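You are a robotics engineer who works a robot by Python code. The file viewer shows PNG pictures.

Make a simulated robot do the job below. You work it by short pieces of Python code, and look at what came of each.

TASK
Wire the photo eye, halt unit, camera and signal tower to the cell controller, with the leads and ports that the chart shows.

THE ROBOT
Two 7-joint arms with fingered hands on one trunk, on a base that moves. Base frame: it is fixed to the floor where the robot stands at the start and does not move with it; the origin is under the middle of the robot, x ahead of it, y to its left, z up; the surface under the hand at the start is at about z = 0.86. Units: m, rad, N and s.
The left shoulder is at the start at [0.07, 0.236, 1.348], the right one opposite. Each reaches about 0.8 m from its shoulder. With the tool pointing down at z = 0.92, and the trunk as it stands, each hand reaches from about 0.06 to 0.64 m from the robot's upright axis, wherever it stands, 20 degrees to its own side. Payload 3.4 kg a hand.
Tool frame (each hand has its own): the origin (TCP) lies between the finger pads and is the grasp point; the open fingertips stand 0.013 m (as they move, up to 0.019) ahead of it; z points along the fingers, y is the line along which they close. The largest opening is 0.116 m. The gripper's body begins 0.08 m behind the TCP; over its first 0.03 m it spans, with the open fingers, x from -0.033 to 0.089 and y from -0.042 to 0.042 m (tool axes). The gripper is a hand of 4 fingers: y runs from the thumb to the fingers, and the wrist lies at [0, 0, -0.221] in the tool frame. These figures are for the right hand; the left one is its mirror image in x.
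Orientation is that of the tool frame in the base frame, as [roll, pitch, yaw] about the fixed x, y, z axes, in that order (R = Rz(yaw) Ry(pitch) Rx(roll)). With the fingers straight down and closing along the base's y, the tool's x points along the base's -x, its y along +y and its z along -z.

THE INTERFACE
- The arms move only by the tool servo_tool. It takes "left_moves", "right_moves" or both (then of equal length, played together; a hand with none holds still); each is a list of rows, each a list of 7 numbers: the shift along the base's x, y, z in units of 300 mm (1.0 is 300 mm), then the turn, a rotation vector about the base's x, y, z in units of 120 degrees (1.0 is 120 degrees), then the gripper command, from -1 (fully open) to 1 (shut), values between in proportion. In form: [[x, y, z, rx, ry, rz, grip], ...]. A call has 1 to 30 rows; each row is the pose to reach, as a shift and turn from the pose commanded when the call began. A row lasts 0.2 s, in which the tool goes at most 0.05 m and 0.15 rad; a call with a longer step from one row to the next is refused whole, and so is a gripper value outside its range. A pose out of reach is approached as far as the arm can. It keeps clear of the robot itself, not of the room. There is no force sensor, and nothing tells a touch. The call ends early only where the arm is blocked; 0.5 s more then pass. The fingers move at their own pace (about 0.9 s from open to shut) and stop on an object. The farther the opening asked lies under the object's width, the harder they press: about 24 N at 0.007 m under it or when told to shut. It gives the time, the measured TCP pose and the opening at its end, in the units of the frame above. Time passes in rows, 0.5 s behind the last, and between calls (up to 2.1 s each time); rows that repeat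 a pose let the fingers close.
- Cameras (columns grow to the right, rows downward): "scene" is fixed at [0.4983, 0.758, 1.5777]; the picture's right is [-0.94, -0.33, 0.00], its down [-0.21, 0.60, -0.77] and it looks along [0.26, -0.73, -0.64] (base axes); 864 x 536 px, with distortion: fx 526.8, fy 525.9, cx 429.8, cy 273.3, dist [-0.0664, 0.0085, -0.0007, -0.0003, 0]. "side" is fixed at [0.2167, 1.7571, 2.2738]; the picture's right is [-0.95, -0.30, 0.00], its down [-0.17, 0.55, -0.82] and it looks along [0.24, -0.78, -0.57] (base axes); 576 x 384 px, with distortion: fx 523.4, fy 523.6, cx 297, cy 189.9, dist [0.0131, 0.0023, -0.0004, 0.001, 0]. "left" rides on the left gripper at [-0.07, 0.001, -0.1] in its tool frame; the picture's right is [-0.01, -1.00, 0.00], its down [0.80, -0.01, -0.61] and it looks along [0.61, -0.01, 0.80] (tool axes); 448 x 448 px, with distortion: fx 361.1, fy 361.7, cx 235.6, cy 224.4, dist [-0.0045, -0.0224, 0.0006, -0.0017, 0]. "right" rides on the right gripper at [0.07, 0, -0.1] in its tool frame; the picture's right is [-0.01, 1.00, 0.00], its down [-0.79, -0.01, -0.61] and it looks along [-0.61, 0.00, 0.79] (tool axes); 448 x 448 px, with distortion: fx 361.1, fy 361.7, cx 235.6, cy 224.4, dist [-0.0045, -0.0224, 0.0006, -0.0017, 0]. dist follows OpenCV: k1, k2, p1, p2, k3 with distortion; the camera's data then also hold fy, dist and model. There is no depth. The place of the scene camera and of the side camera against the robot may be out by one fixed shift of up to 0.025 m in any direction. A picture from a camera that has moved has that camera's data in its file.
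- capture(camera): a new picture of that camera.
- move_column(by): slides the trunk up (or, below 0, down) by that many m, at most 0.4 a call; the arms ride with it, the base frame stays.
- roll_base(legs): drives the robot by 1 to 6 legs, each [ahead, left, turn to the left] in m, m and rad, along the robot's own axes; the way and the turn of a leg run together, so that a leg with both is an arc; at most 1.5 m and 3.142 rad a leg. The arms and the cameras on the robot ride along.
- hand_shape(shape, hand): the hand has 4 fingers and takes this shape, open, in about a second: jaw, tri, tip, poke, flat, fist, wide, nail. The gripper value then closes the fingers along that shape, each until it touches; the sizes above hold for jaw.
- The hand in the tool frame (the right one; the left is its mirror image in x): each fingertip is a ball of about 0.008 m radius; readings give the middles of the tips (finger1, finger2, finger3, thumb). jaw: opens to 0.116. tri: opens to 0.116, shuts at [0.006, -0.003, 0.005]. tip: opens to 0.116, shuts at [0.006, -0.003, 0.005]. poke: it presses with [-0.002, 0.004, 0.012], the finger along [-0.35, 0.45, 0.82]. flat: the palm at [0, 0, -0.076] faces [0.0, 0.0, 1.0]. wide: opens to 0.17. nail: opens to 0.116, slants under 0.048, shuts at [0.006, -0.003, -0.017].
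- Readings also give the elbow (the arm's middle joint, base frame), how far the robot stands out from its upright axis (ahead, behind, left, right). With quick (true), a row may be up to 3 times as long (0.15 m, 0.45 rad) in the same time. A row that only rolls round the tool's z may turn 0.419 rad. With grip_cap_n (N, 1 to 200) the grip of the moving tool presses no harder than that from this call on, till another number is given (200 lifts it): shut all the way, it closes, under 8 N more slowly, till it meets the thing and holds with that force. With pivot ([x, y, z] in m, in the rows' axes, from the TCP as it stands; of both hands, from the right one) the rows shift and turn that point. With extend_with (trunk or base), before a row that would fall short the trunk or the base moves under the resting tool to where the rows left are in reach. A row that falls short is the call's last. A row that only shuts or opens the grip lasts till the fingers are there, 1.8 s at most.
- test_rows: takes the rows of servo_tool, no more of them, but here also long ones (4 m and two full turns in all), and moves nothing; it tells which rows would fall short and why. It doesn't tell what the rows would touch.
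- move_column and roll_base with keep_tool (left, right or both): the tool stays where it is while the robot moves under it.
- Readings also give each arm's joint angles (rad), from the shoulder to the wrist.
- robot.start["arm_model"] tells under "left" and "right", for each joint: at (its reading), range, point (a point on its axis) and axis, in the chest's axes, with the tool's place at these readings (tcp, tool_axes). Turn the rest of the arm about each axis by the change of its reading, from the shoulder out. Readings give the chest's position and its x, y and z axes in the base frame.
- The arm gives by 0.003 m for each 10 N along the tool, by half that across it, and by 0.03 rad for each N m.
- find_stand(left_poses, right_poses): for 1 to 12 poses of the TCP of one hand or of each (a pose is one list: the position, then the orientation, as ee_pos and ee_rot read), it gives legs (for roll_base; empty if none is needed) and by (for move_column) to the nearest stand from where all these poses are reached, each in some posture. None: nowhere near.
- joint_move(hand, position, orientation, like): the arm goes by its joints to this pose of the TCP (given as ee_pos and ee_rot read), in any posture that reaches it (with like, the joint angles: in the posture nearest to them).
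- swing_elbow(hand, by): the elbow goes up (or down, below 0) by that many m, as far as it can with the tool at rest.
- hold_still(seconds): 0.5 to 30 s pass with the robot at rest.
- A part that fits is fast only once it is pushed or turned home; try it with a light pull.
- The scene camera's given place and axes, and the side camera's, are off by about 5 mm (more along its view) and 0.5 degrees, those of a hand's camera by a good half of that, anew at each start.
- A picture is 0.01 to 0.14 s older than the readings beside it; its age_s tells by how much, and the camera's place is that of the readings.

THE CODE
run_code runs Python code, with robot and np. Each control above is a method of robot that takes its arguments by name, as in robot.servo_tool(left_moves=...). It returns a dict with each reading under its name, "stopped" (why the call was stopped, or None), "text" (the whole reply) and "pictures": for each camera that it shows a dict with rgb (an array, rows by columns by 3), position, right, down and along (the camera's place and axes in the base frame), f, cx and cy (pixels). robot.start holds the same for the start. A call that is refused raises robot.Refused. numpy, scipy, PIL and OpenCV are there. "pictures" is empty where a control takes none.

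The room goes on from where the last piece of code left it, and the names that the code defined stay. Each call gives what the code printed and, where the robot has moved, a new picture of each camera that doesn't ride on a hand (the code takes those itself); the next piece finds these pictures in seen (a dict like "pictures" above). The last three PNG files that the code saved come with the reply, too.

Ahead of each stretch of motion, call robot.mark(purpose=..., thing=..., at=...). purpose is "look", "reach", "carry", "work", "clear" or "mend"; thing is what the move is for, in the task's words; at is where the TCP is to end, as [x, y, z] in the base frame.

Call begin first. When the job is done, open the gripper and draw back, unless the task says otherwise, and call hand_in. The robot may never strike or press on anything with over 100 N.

Request:
begin()

```text
The code runs in /workdir/runs/start0.
clock: 0.0
left_ee_pos: [0.5169, 0.1809, 1.1523]
left_ee_rot: [-3.141, -0.001, 3.141]
left_gripper_width: 0.1159
left_shape: jaw
left_fingertips: [[-0.0192, 0.0664, 0.0041], [0.0185, 0.0657, 0.0053], [0.0186, -0.0658, 0.005], [-0.0193, -0.0664, 0.0036]]
left_joint angles: [1.529, 0.71, -1.431, 1.583, -1.602, 1.682, -0.702]
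left_elbow: [0.2962, 0.3936, 1.3446]
right_ee_pos: [0.4048, -0.2478, 1.2402]
right_ee_rot: [3.142, -0.001, 3.141]
right_gripper_width: 0.1156
right_shape: jaw
right_fingertips: [[0.0183, 0.0658, 0.0055], [-0.0189, 0.0666, 0.0048], [-0.0192, -0.0659, 0.0041], [0.0187, -0.0662, 0.0046]]
right_joint angles: [-0.222, 2.557, 0.298, 2.049, -0.693, 1.134, 2.117]
right_elbow: [0.149, -0.3817, 1.5705]
trunk travel left (down, up): [-0.855, 0.085]
robot x, y, heading: [0.002, 0.0013, -0.003]
stands out: [0.612, 0.263, 0.462, 0.453]
chest position: [0.0026, 0.0001, 1.3485]
chest axes: [[1.0, 0.0, -0.0027], [0.0, 1.0, 0.0001], [0.0027, -0.0001, 1.0]]
at 0 s; pictures: scene, side
```

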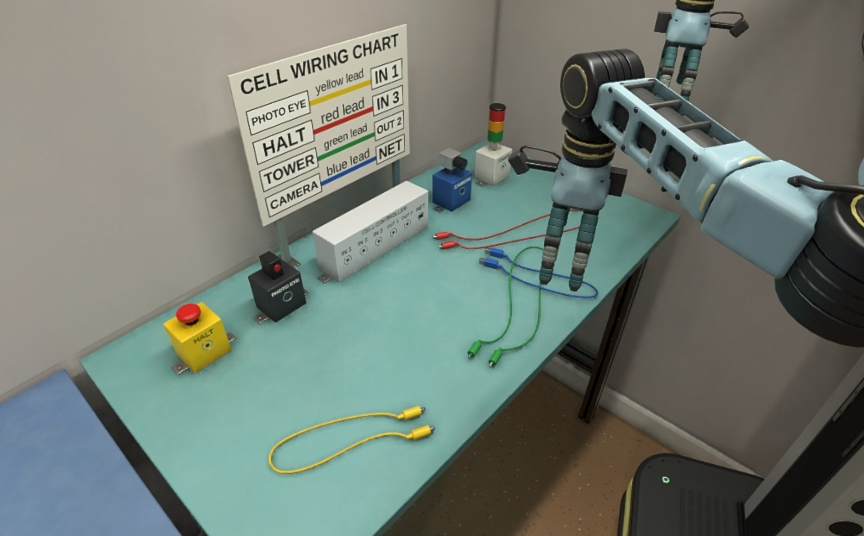

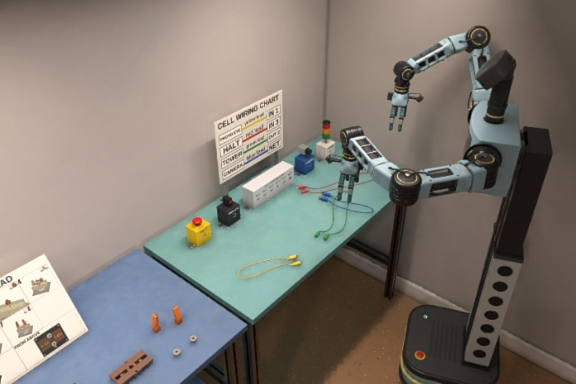

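```python
import cv2, os, json
from PIL import Image
print(os.getcwd())
print(robot.start.keys())
for k,v in robot.start.items():
    if k not in('pictures','text'): print(k, v)
P={}
for c in ['scene','side','left','right']:
    r=robot.capture(camera=c)
    P[c]=r['pictures'][c]
    print(c,{k:v for k,v in P[c].items() if k!='rgb'})
def save(a,n,s=1,box=None):
    if box is not None: a=a[box[1]:box[3],box[0]:box[2]]
    if s!=1: a=cv2.resize(a,None,fx=s,fy=s,interpolation=cv2.INTER_CUBIC)
    Image.fromarray(np.ascontiguousarray(a)).save(n)
save(P['scene']['rgb'],'s0.png',3,(140,80,680,400))
save(P['left']['rgb'],'l0.png',2)
save(P['right']['rgb'],'r0.png',2)
```

```text
/workdir/runs/start0
dict_keys(['stopped', 'text', 'clock', 'left_ee_pos', 'left_ee_rot', 'left_gripper_width', 'left_shape', 'left_fingertips', 'left_joint angles', 'left_elbow', 'right_ee_pos', 'right_ee_rot', 'right_gripper_width', 'right_shape', 'right_fingertips', 'right_joint angles', 'right_elbow', 'trunk travel left (down, up)', 'robot x, y, heading', 'stands out', 'chest position', 'chest axes', 'pictures', 'arm_model'])
stopped None
clock 0.0
left_ee_pos [0.5169, 0.1809, 1.1523]
left_ee_rot [-3.141, -0.001, 3.141]
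left_gripper_width 0.1159
left_shape jaw
left_fingertips [[-0.0192, 0.0664, 0.0041], [0.0185, 0.0657, 0.0053], [0.0186, -0.0658, 0.005], [-0.0193, -0.0664, 0.0036]]
left_joint angles [1.529, 0.71, -1.431, 1.583, -1.602, 1.682, -0.702]
left_elbow [0.2962, 0.3936, 1.3446]
right_ee_pos [0.4048, -0.2478, 1.2402]
right_ee_rot [3.142, -0.001, 3.141]
right_gripper_width 0.1156
right_shape jaw
right_fingertips [[0.0183, 0.0658, 0.0055], [-0.0189, 0.0666, 0.0048], [-0.0192, -0.0659, 0.0041], [0.0187, -0.0662, 0.0046]]
right_joint angles [-0.222, 2.557, 0.298, 2.049, -0.693, 1.134, 2.117]
right_elbow [0.149, -0.3817, 1.5705]
trunk travel left (down, up) [-0.855, 0.085]
robot x, y, heading [0.002, 0.0013, -0.003]
stands out [0.612, 0.263, 0.462, 0.453]
chest position [0.0026, 0.0001, 1.3485]
chest axes [[1.0, 0.0, -0.0027], [0.0, 1.0, 0.0001], [0.0027, -0.0001, 1.0]]
arm_model {'left': {'at': [1.52891, 0.71, -1.43065, 1.58266, -1.60239, 1.68302, -0.70197], 'range': [[-1.15192, 2.96706], [-0.40143, 2.56563], [-2.56563, 2.56563], [0.03491, 2.51327], [-2.86234, 2.86234], [-2.00713, 2.00713], [-3.00197, 3.00197]], 'point': [[0.0664, 0.1693, 0.0003], [0.0664, 0.2362, 0.0002], [0.1286, 0.2897, -0.0022], [0.2923, 0.393, -0.0046], [0.3766, 0.3377, 0.0057], [0.5089, 0.1812, 0.0294], [0.5091, 0.1812, -0.0256]], 'axis': [[0.0, -1.0, 0.0001], [0.0392, 0.0001, 0.9992], [-0.7578, -0.6518, 0.0298], [0.0522, -0.106, -0.993], [-0.6414, 0.7586, -0.1147], [0.7634, 0.6459, 0.003], [-0.0041, 0.0001, 1.0]], 'slides': [False, False, False, False, False, False, False], 'tcp': [0.5098, 0.1811, -0.192], 'tool_axes': [[-1.0, -0.0002, -0.0041], [-0.0002, 1.0, -0.0001], [0.0041, -0.0001, -1.0]]}, 'right': {'at': [-0.22235, 2.55761, 0.29793, 2.04867, -0.69237, 1.13446, 2.11639], 'range': [[-1.15192, 2.96706], [-0.40143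, 2.56563], [-2.56563, 2.56563], [0.03491, 2.51327], [-2.86234, 2.86234], [-2.00713, 2.00713], [-3.00197, 3.00197]], 'point': [[0.0664, -0.169, 0.0003], [0.0664, -0.2359, 0.0003], [0.0813, -0.2812, 0.0671], [0.1439, -0.3797, 0.2216], [0.2367, -0.3448, 0.2009], [0.3969, -0.2476, 0.1144], [0.3971, -0.2475, 0.0594]], 'axis': [[0.0, -1.0, 0.0001], [-0.976, 0.0, 0.2179], [0.1818, -0.5513, 0.8143], [-0.1716, 0.7976, 0.5783], [0.7762, 0.4709, -0.4192], [-0.5193, 0.8546, -0.0016], [0.0042, 0.0006, -1.0]], 'slides': [False, False, False, False, False, False, False], 'tcp': [0.3978, -0.2474, -0.107], 'tool_axes': [[-1.0, -0.0005, -0.0042], [-0.0005, 1.0, 0.0006], [0.0042, 0.0006, -1.0]]}}
scene {'position': array([0.4983, 0.758 , 1.5777]), 'right': array([-0.943 , -0.3327,  0.    ]), 'down': array([-0.2127,  0.6029, -0.7689]), 'along': array([ 0.2558, -0.7251, -0.6393]), 'f': 526.8, 'cx': 429.8, 'cy': 273.3, 'fy': 525.9, 'dist': array([-0.0664,  0.0085, -0.0007, -0.0003,  0.    ]), 'model': 'radial', 'age_s': 0.034}
side {'position': array([0.2167, 1.7571, 2.2738]), 'right': array([-0.9549, -0.2971,  0.    ]), 'down': array([-0.1707,  0.5487, -0.8184]), 'along': array([ 0.2431, -0.7814, -0.5747]), 'f': 523.4, 'cx': 297.0, 'cy': 189.9, 'fy': 523.6, 'dist': array([ 0.0131,  0.0023, -0.0004,  0.001 ,  0.    ]), 'model': 'radial', 'age_s': 0.038}
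left {'position': array([0.5857, 0.1809, 1.2525]), 'right': array([ 9.2e-03, -1.0e+00, -2.0e-04]), 'down': array([-0.7941, -0.0074,  0.6078]), 'along': array([-0.6077, -0.0055, -0.7941]), 'f': 361.1, 'cx': 235.6, 'cy': 224.4, 'fy': 361.7, 'dist': array([-0.0045, -0.0224,  0.0006, -0.0017,  0.    ]), 'model': 'radial', 'age_s': 0.038}
right {'position': array([ 0.3341, -0.2471,  1.339 ]), 'right': array([0.0076, 1.    , 0.0024]), 'down': array([ 0.7955, -0.0075,  0.6059]), 'along': array([ 0.6059, -0.0027, -0.7955]), 'f': 361.1, 'cx': 235.6, 'cy': 224.4, 'fy': 361.7, 'dist': array([-0.0045, -0.0224,  0.0006, -0.0017,  0.    ]), 'model': 'radial', 'age_s': 0.039}
at 0 s; pictures: s0.png, l0.png, r0.png
```

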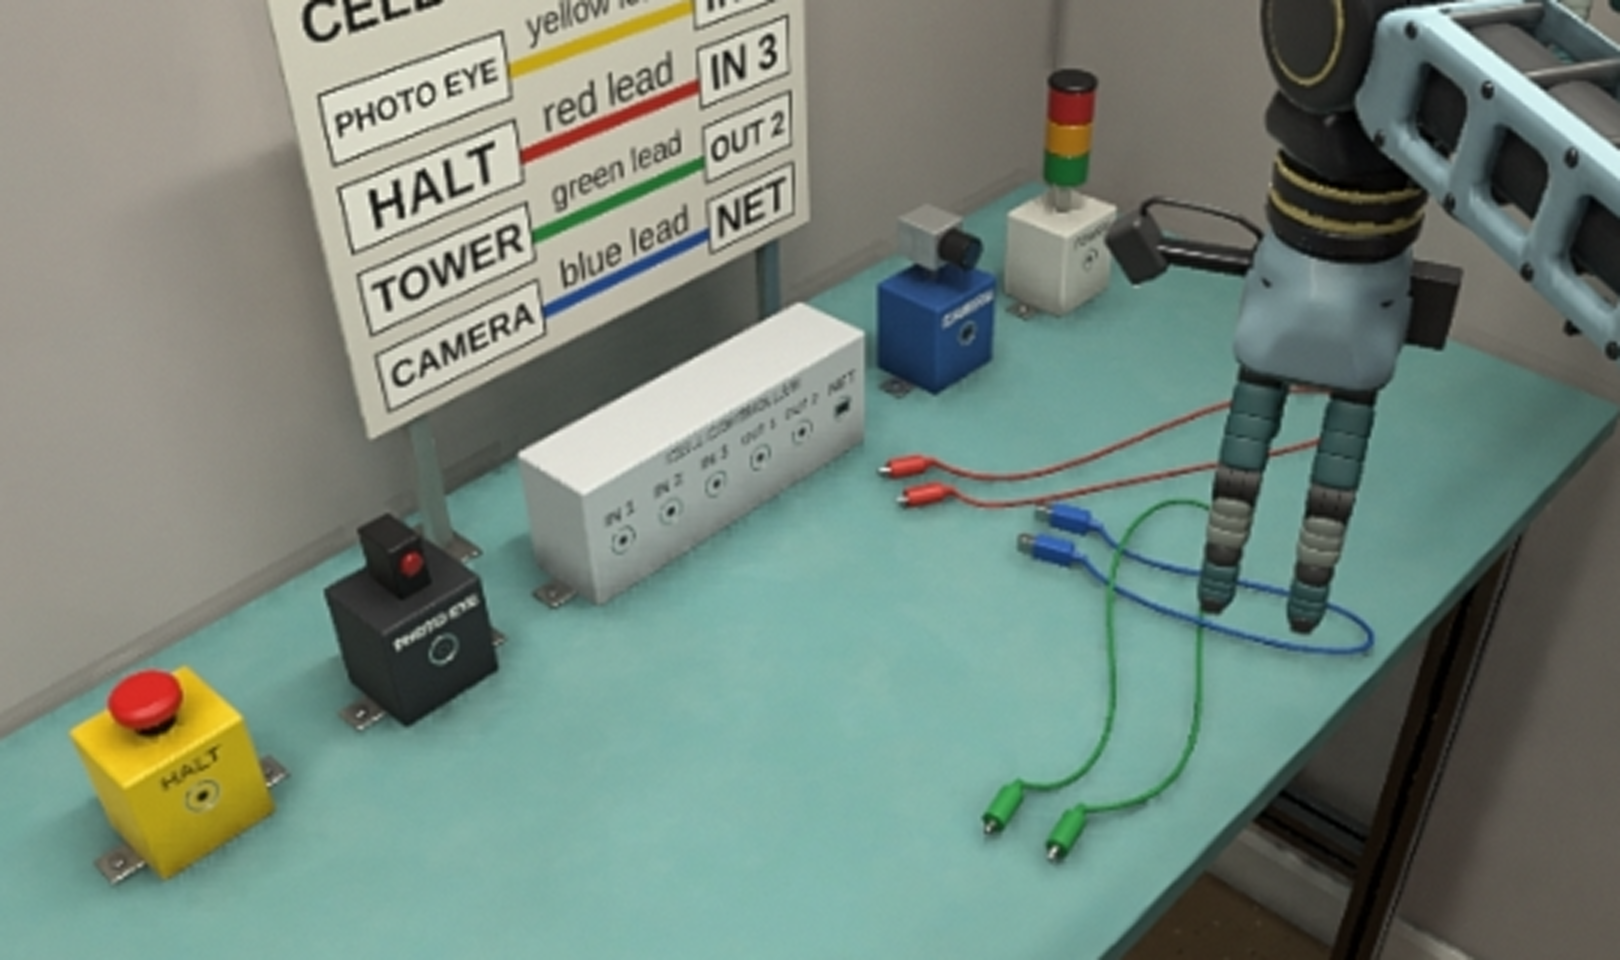

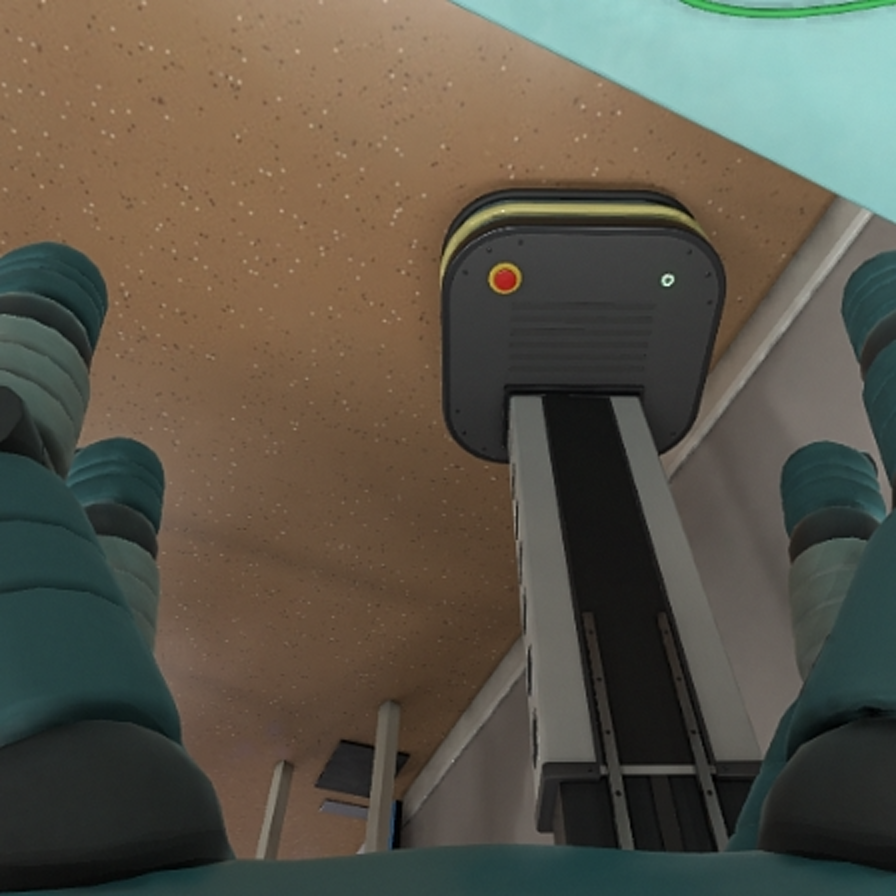

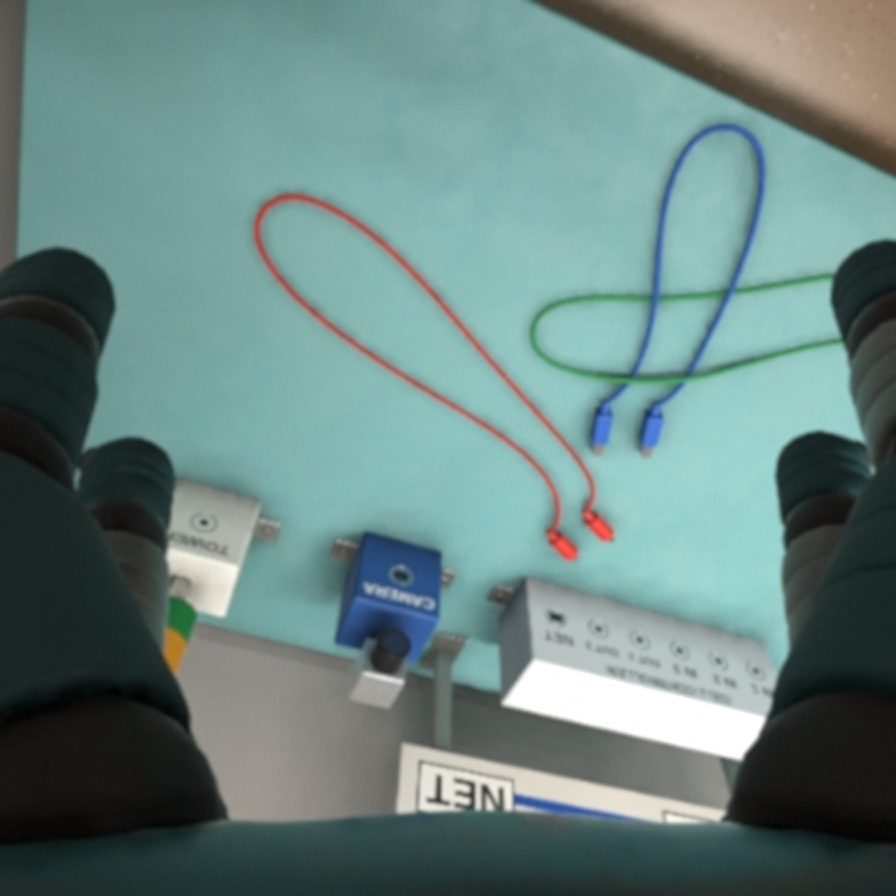

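```python
from scipy.spatial.transform import Rotation as Rot
np.set_printoptions(precision=4,suppress=True,linewidth=150)
def Kof(p): return np.array([[p['f'],0,p['cx']],[0,p.get('fy',p['f']),p['cy']],[0,0,1]])
def Rof(p): return np.array([p['right'],p['down'],p['along']],float)
def ray(p,uv):
    u=cv2.undistortPoints(np.array([[uv]],float),Kof(p),np.array(p['dist'],float))[0,0]
    d=Rof(p).T@np.array([u[0],u[1],1]); return d/np.linalg.norm(d)
def onz(p,uv,z):
    d=ray(p,uv); o=np.array(p['position']); return o+d*(z-o[2])/d[2]
def proj(p,X):
    X=np.atleast_2d(np.array(X,float)); Xc=(X-p['position'])@Rof(p).T
    uv,_=cv2.projectPoints(Xc,np.zeros(3),np.zeros(3),Kof(p),np.array(p['dist'],float)); return uv[:,0].squeeze()
def tri(obs):
    A=np.zeros((3,3));b=np.zeros(3)
    for p,uv in obs:
        d=ray(p,uv);M=np.eye(3)-np.outer(d,d);A+=M;b+=M@p['position']
    X=np.linalg.solve(A,b)
    return X,[np.round(proj(p,X)-uv,1) for p,uv in obs]
def zoom(p,box,s,n,step=10,pts=None,gain=1.0):
    a=p['rgb'][box[1]:box[3],box[0]:box[2]]
    a=cv2.resize(a,None,fx=s,fy=s,interpolation=cv2.INTER_CUBIC)
    if gain!=1: a=np.clip(a.astype(float)*gain,0,255).astype(np.uint8)
    a=np.ascontiguousarray(a)
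    for x in range((box[0]//step+1)*step,box[2],step):
        X=int((x-box[0]+.5)*s); cv2.line(a,(X,0),(X,8),(255,255,0),1); cv2.putText(a,str(x),(X-12,20),0,0.4,(255,255,0),1)
    for y in range((box[1]//step+1)*step,box[3],step):
        Y=int((y-box[1]+.5)*s); cv2.line(a,(0,Y),(8,Y),(255,255,0),1); cv2.putText(a,str(y),(10,Y+4),0,0.4,(255,255,0),1)
    if pts is not None:
        for q in np.atleast_2d(pts):
            c=(int((q[0]-box[0]+.5)*s),int((q[1]-box[1]+.5)*s)); cv2.drawMarker(a,c,(255,0,255),cv2.MARKER_CROSS,9,1)
    Image.fromarray(a).save(n)
zoom(P['scene'],(300,130,530,290),7,'a.png')
zoom(P['right'],(70,180,400,370),5,'b.png')
zoom(P['scene'],(150,230,320,390),8,'c.png')
```

```text
at 0 s; pictures: a.png, b.png, c.png
```

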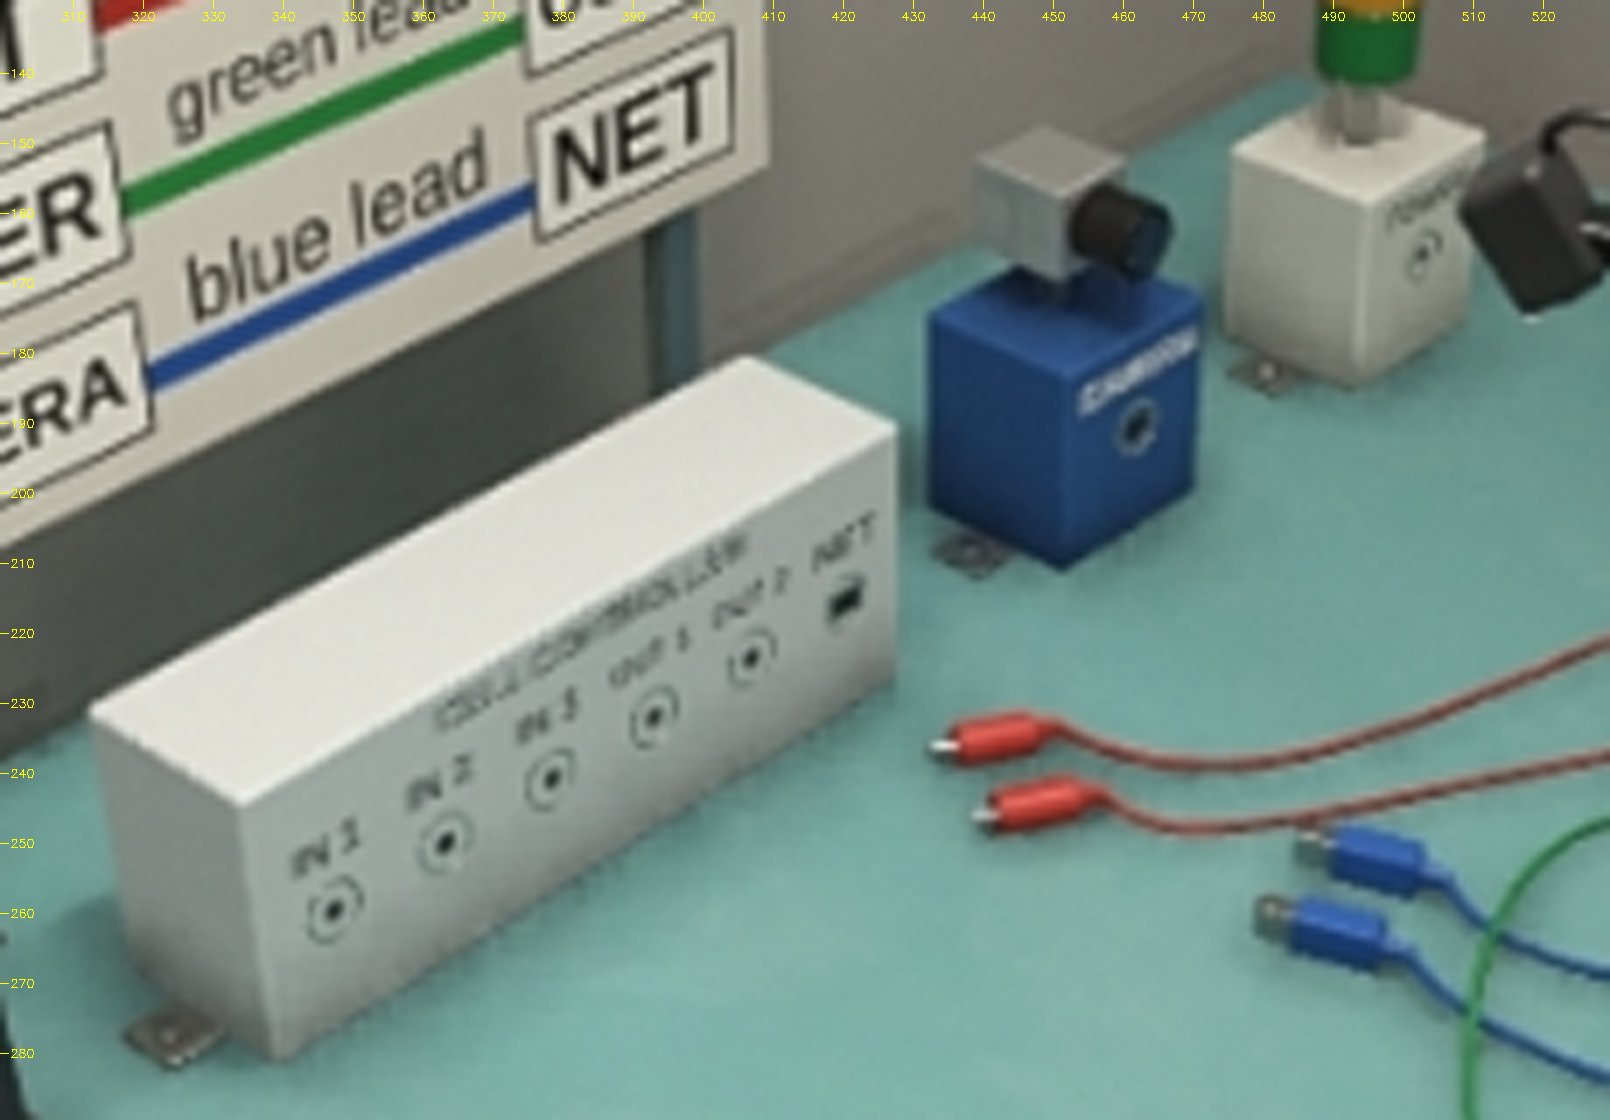

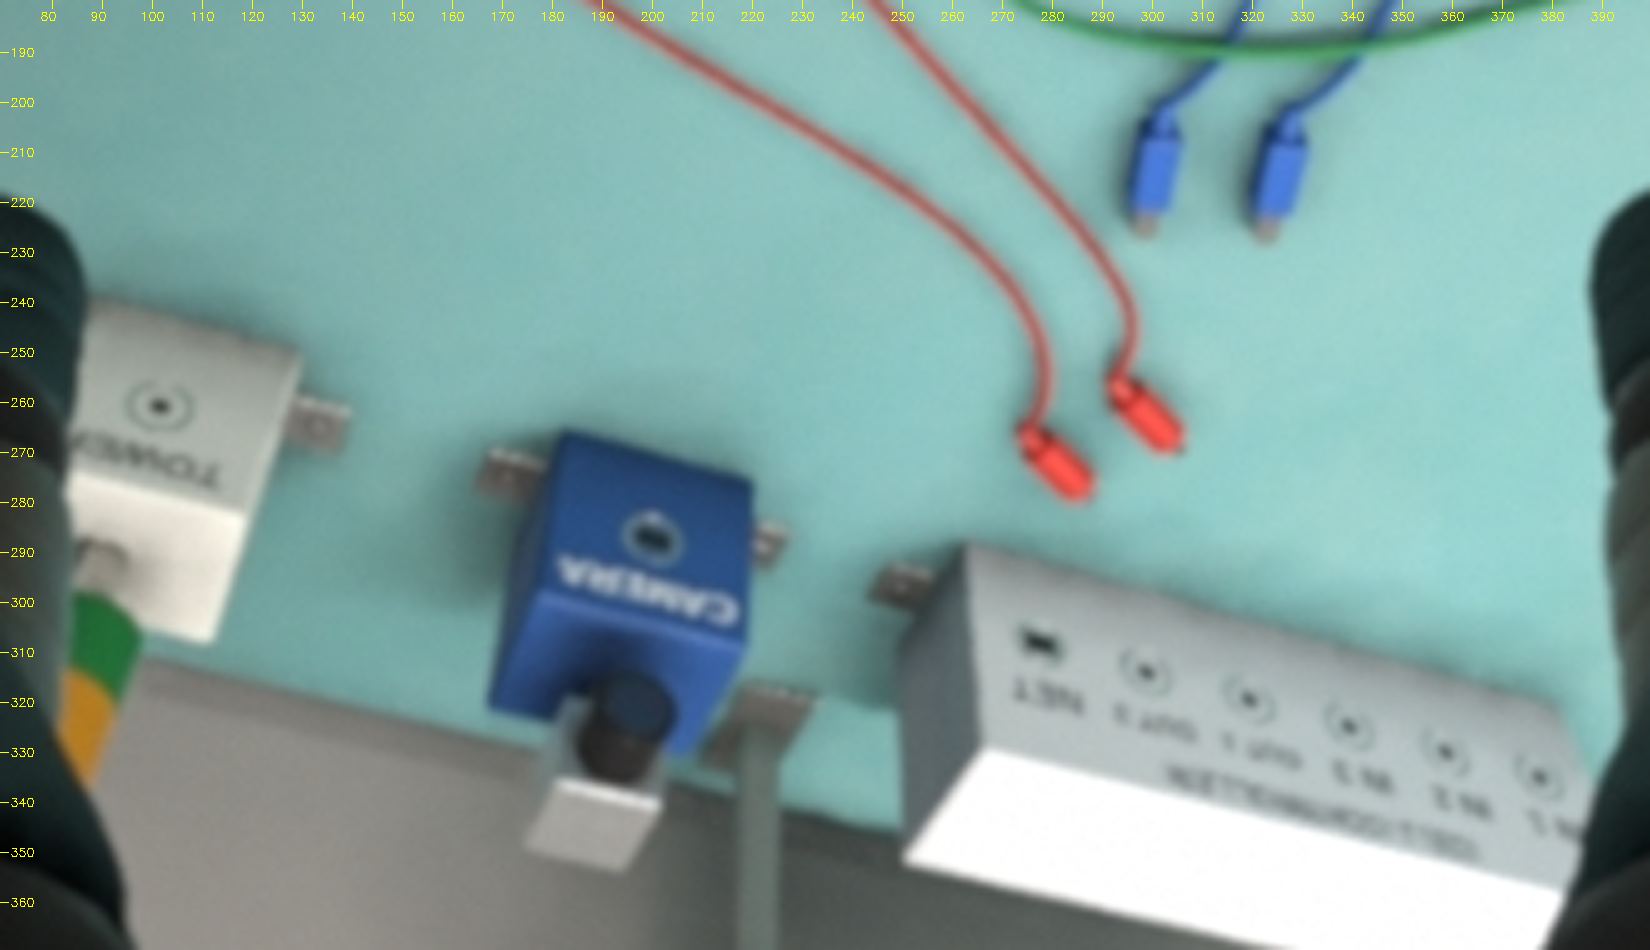

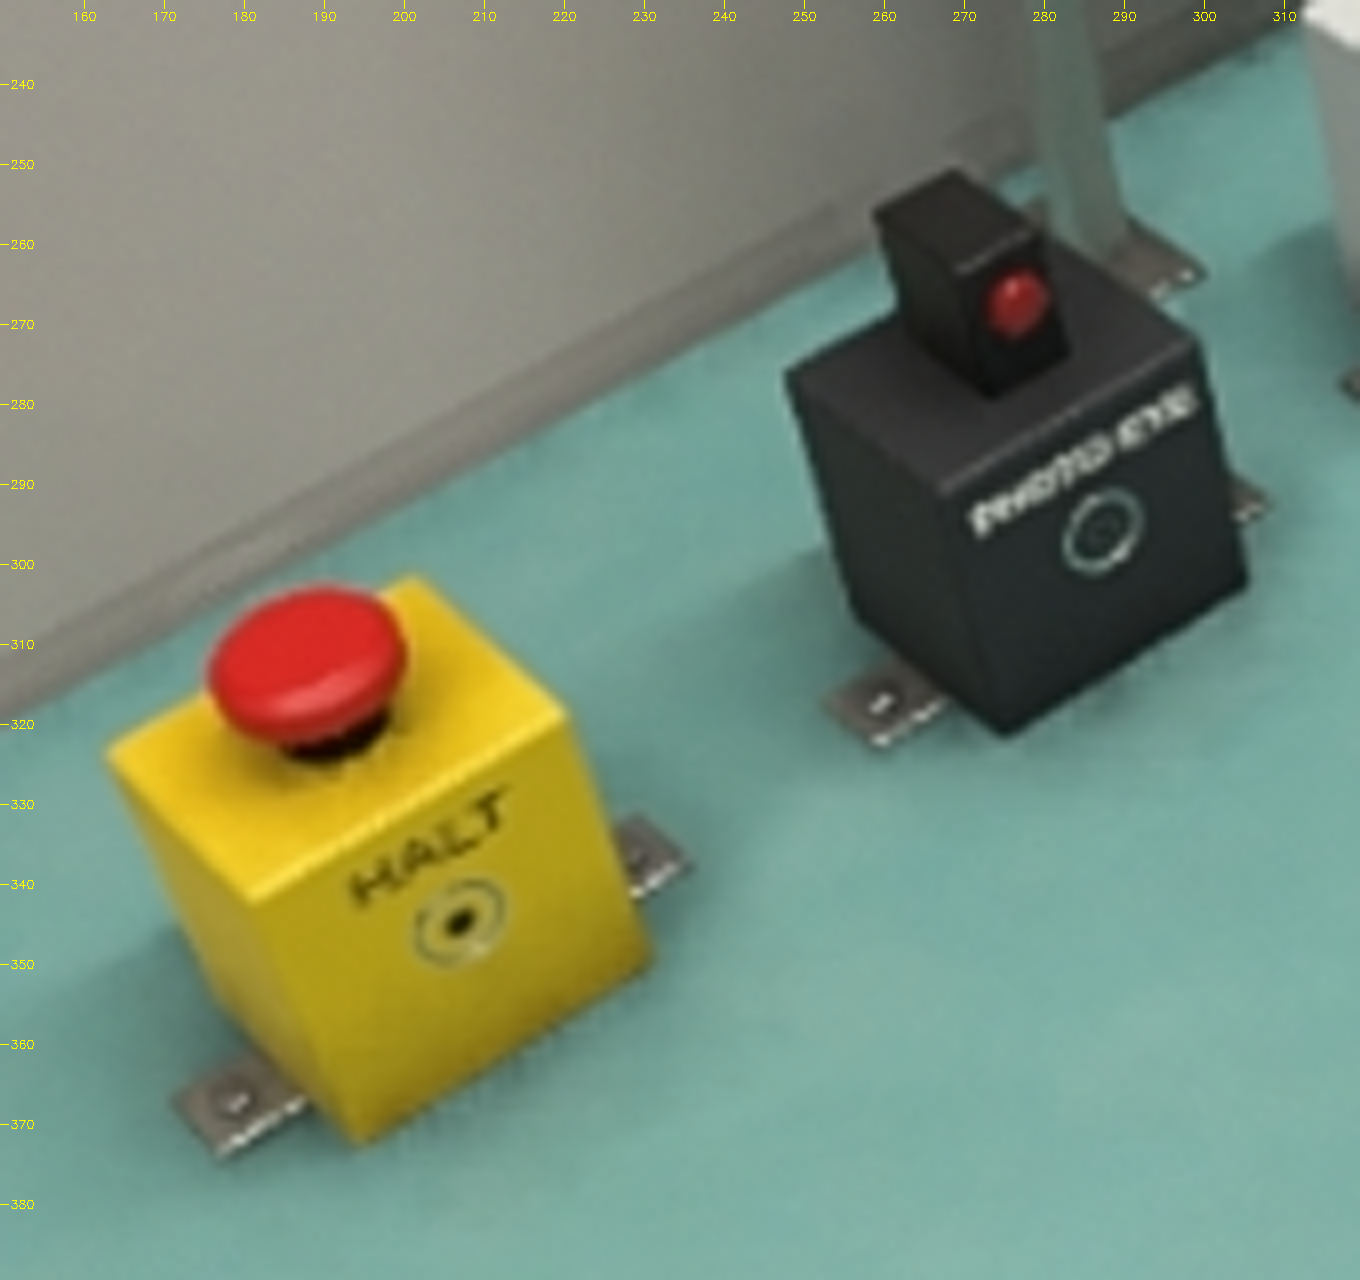

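```python
S=P['scene'];Rr=P['right']
def za(X,Y,box,s): return np.array([box[0]+X/s-.5,box[1]+Y/s-.5])
A=lambda X,Y:za(X,Y,(300,130),7); B=lambda X,Y:za(X,Y,(70,180),5); C=lambda X,Y:za(X,Y,(150,230),8)
corr={'IN1':(A(334,910),B(1540,776)),'IN2':(A(446,844),B(1445,750)),'IN3':(A(551,779),B(1349,725)),'OUT1':(A(654,717),B(1249,699)),'OUT2':(A(751,659),B(1146,671)),'NET':(A(845,600),B(1040,643)),'CAM':(A(1136,427),B(652,538)),'TOWER':(A(1423,254),B(160,405)),
'ctfr':(A(896,427),B(985,748)),'ctbr':(A(748,355),B(904,860)),'cbfr':(A(896,683),B(966,541)),
'cambl':(A(1062,570),B(752,482)),'cambr':(A(1196,487),B(562,430)),'camtl':(A(1064,378),B(745,642)),'camtr':(A(1203,295),B(541,592)),
'twbl':(A(1362,388),B(303,355)),'twtl':(A(1366,203),B(244,516)),
'red1':(A(995,736),B(1062,473)),'red2':(A(1035,803),B(1152,421)),'blue1':(A(1375,860),B(1155,175)),'blue2':(A(1337,933),B(1278,177))}
T={}
for k,(a,b) in corr.items():
    X,e=tri([(S,a),(Rr,b)]);T[k]=X;print(k,X,e)
zoom(S,(255,390,450,490),8,'a.png')
zoom(S,(420,220,620,380),7,'b.png')
zoom(P['side'],(170,110,400,300),6,'c.png')
```

```text
IN1 [0.9326 0.0247 0.9152] [array([0.9, 1.4]), array([-0.3,  1.8])]
IN2 [ 0.9159 -0.0156  0.9147] [array([0.8, 1.3]), array([-0.3,  1.7])]
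IN3 [ 0.8995 -0.0554  0.9152] [array([0.8, 1.3]), array([-0.3,  1.7])]
OUT1 [ 0.8825 -0.0955  0.9156] [array([0.7, 1.2]), array([-0.3,  1.6])]
OUT2 [ 0.8659 -0.1354  0.9155] [array([0.7, 1.1]), array([-0.4,  1.6])]
NET [ 0.8489 -0.1754  0.9164] [array([0.7, 1.1]), array([-0.4,  1.7])]
CAM [ 0.792  -0.3109  0.9166] [array([0.5, 0.9]), array([-0.4,  1.4])]
TOWER [ 0.7263 -0.4622  0.9192] [array([0.5, 0.8]), array([-0.5,  1.4])]
ctfr [ 0.8397 -0.1994  0.9686] [array([0.7, 1.4]), array([-0.5,  2.1])]
ctbr [ 0.9008 -0.2252  0.9698] [array([0.5, 1.2]), array([-0.4,  1.7])]
cbfr [ 0.841  -0.1992  0.8721] [array([0.3, 0.4]), array([-0.2,  0.6])]
cambl [ 0.8076 -0.2787  0.8746] [array([0.5, 0.7]), array([-0.3,  1.1])]
cambr [ 0.7784 -0.3446  0.8765] [array([0.4, 0.5]), array([-0.3,  0.9])]
camtl [ 0.8084 -0.279   0.9492] [array([0.7, 1.3]), array([-0.6,  2.1])]
camtr [ 0.7785 -0.3429  0.953 ] [array([0.7, 1.2]), array([-0.6,  2.1])]
twbl [ 0.7386 -0.4277  0.88  ] [array([0.2, 0.3]), array([-0.2,  0.6])]
twtl [ 0.7427 -0.4306  0.9523] [array([0.5, 1. ]), array([-0.6,  1.7])]
red1 [ 0.7955 -0.1674  0.8823] [array([0.4, 0.5]), array([-0.2,  0.8])]
red2 [ 0.7719 -0.1377  0.8815] [array([0.5, 0.7]), array([-0.3,  1.1])]
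blue1 [ 0.6648 -0.147   0.881 ] [array([0.1, 0.1]), array([-0. ,  0.2])]
blue2 [ 0.6668 -0.1082  0.8804] [array([0.2, 0.2]), array([-0.1,  0.4])]
at 0 s; pictures: a.png, b.png, c.png
```

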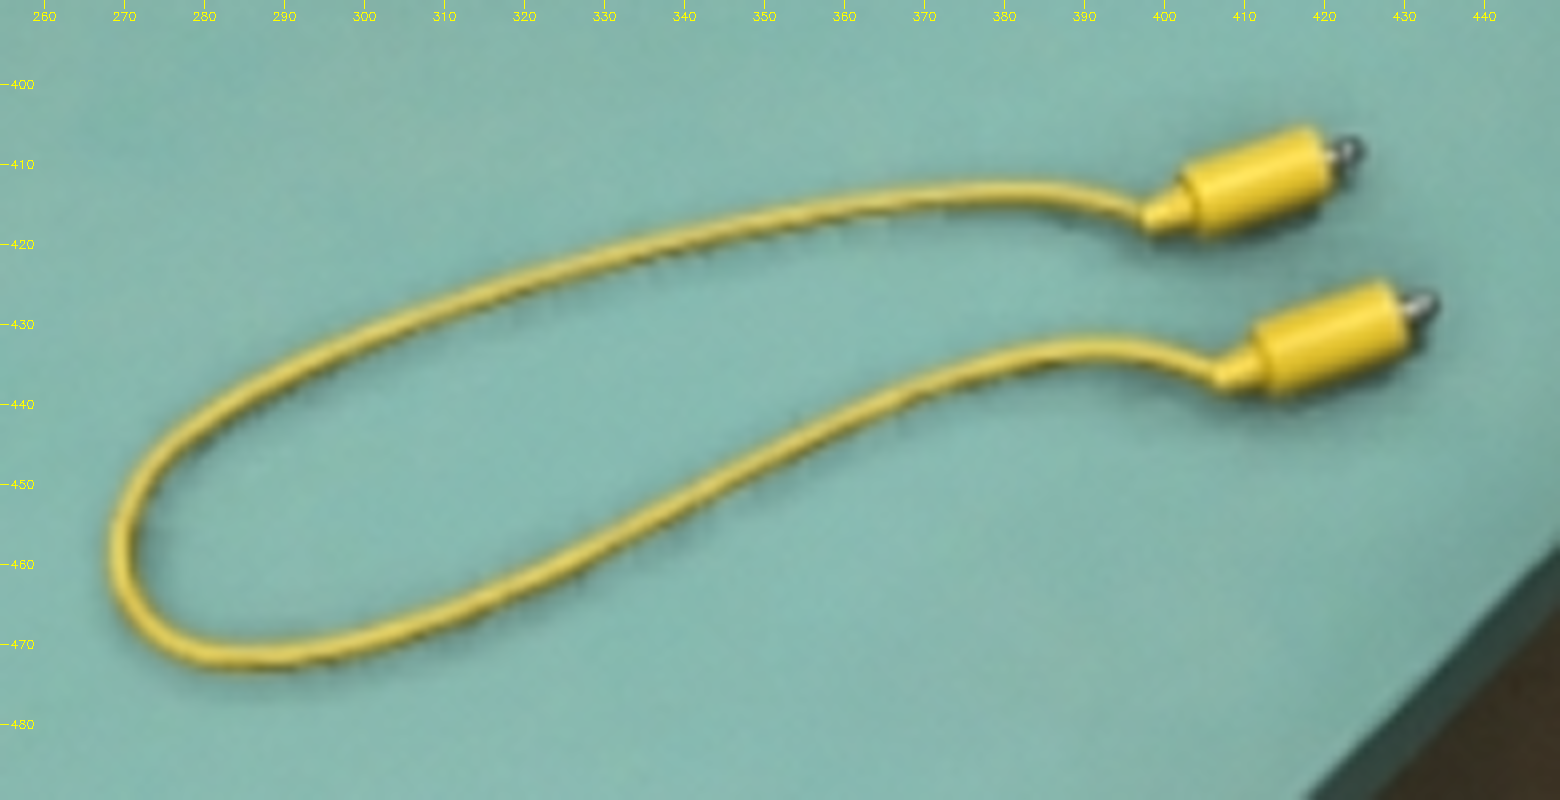

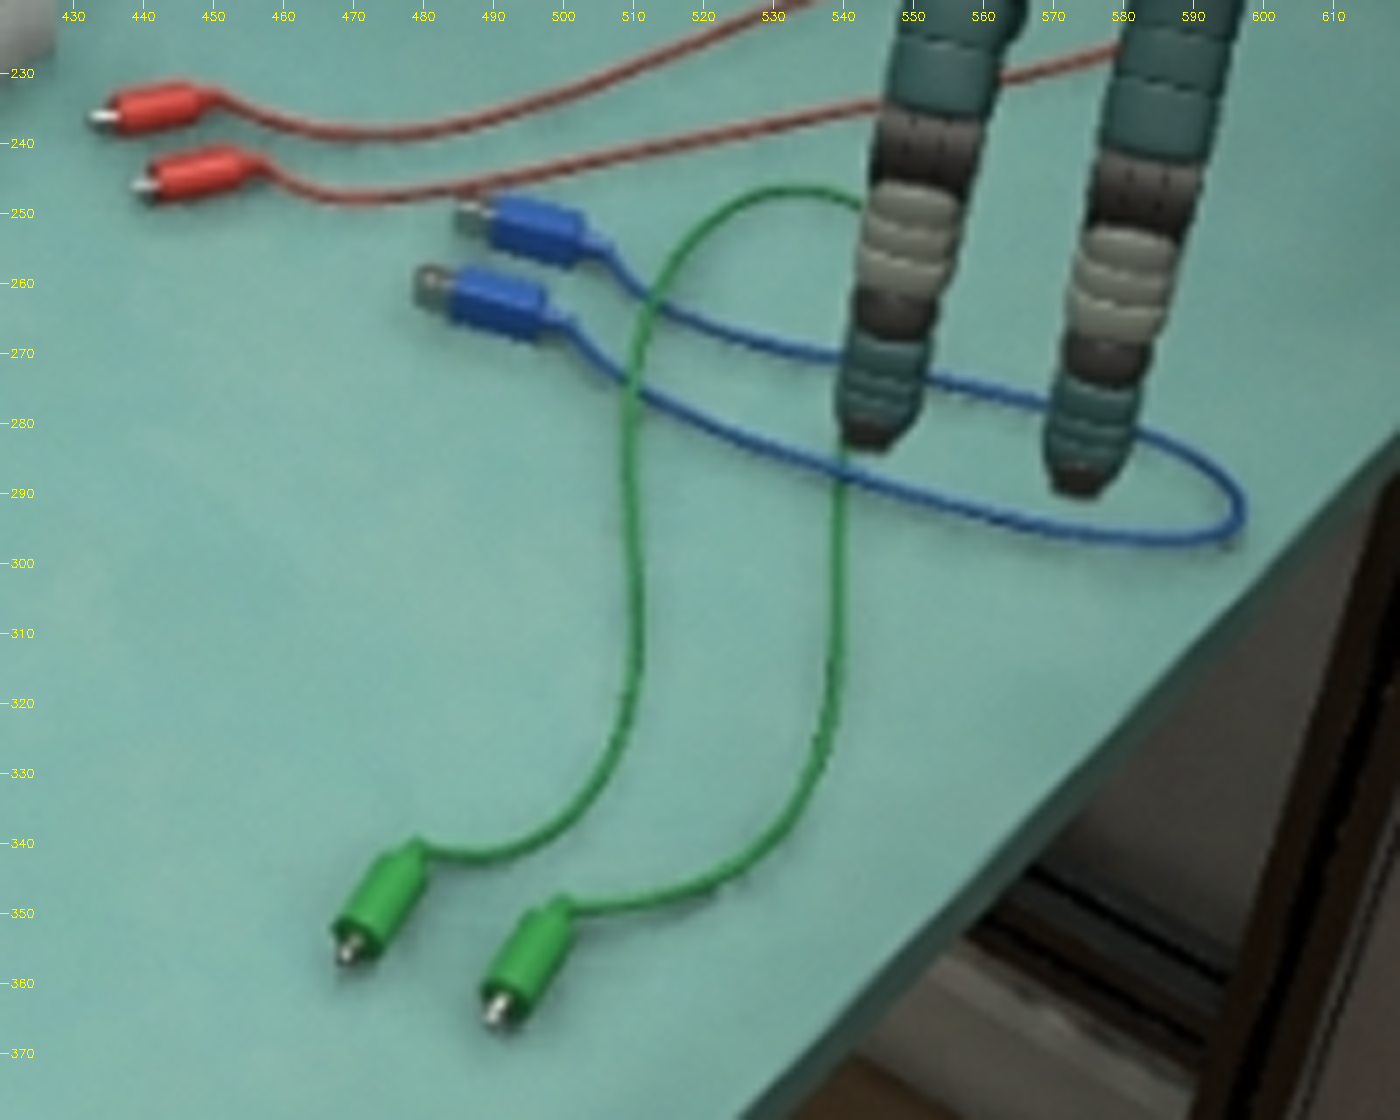

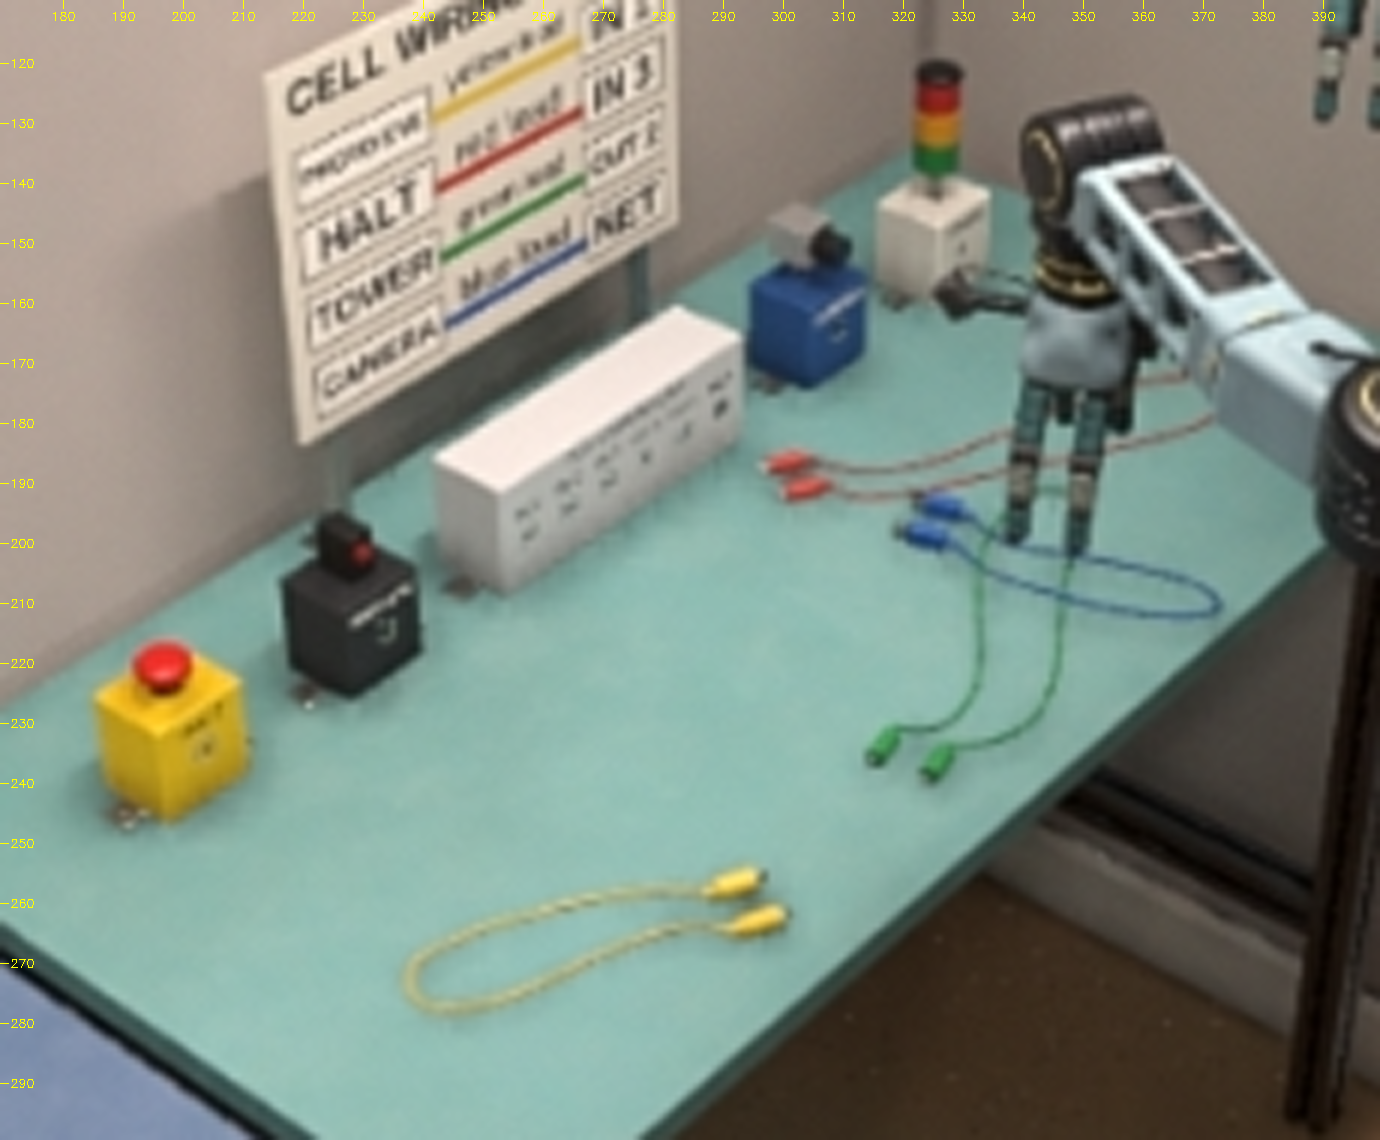

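```python
def Rt(rpy): return Rot.from_euler('xyz',rpy).as_matrix()
st=robot.start
def tips(r,h): return np.array(r[h+'_ee_pos'])+np.array(r[h+'_fingertips'])@Rt(r[h+'_ee_rot']).T
print(tips(st,'left'),proj(S,tips(st,'left')))
print(tips(st,'right'),proj(S,tips(st,'right')))
zoom(S,(520,190,620,310),9,'a.png',pts=proj(S,tips(st,'left')))
zoom(S,(640,10,730,120),9,'b.png',pts=proj(S,tips(st,'right')))
zoom(P['side'],(320,80,430,220),8,'c.png',pts=proj(P['side'],np.vstack([tips(st,'left'),tips(st,'right')])))
for z in (0.86,0.87):
    print(z,[onz(Rr,B(*q),z) for q in[(966,541),(752,482),(562,430),(303,355)]])
    print(z,[onz(S,A(*q),z) for q in[(896,683),(1062,570),(1196,487),(1362,388)]])
```

```text
[[0.5361 0.2473 1.1481]
 [0.4984 0.2466 1.147 ]
 [0.4983 0.1151 1.1474]
 [0.5362 0.1145 1.1487]] [[537.4996 284.7631]
 [567.7168 291.7672]
 [580.922  233.2789]
 [554.4735 227.0989]]
[[ 0.3865 -0.182   1.2347]
 [ 0.4237 -0.1812  1.2354]
 [ 0.424  -0.3137  1.2361]
 [ 0.3861 -0.314   1.2356]] [[676.977  108.3711]
 [654.4225 104.9374]
 [655.1248  79.2933]
 [675.8448  82.2363]]
0.86 [array([ 0.8523, -0.1977,  0.86  ]), array([ 0.8195, -0.279 ,  0.86  ]), array([ 0.7921, -0.3473,  0.86  ]), array([ 0.7548, -0.4349,  0.86  ])]
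0.86 [array([ 0.8481, -0.217 ,  0.86  ]), array([ 0.8161, -0.303 ,  0.86  ]), array([ 0.7866, -0.3727,  0.86  ]), array([ 0.7465, -0.4632,  0.86  ])]
0.87 [array([ 0.8415, -0.1987,  0.87  ]), array([ 0.8093, -0.2783,  0.87  ]), array([ 0.7825, -0.3452,  0.87  ]), array([ 0.7461, -0.431 ,  0.87  ])]
0.87 [array([ 0.8432, -0.2034,  0.87  ]), array([ 0.8117, -0.2882,  0.87  ]), array([ 0.7826, -0.357 ,  0.87  ]), array([ 0.743 , -0.4462,  0.87  ])]
at 0 s; pictures: a.png, b.png, c.png
```

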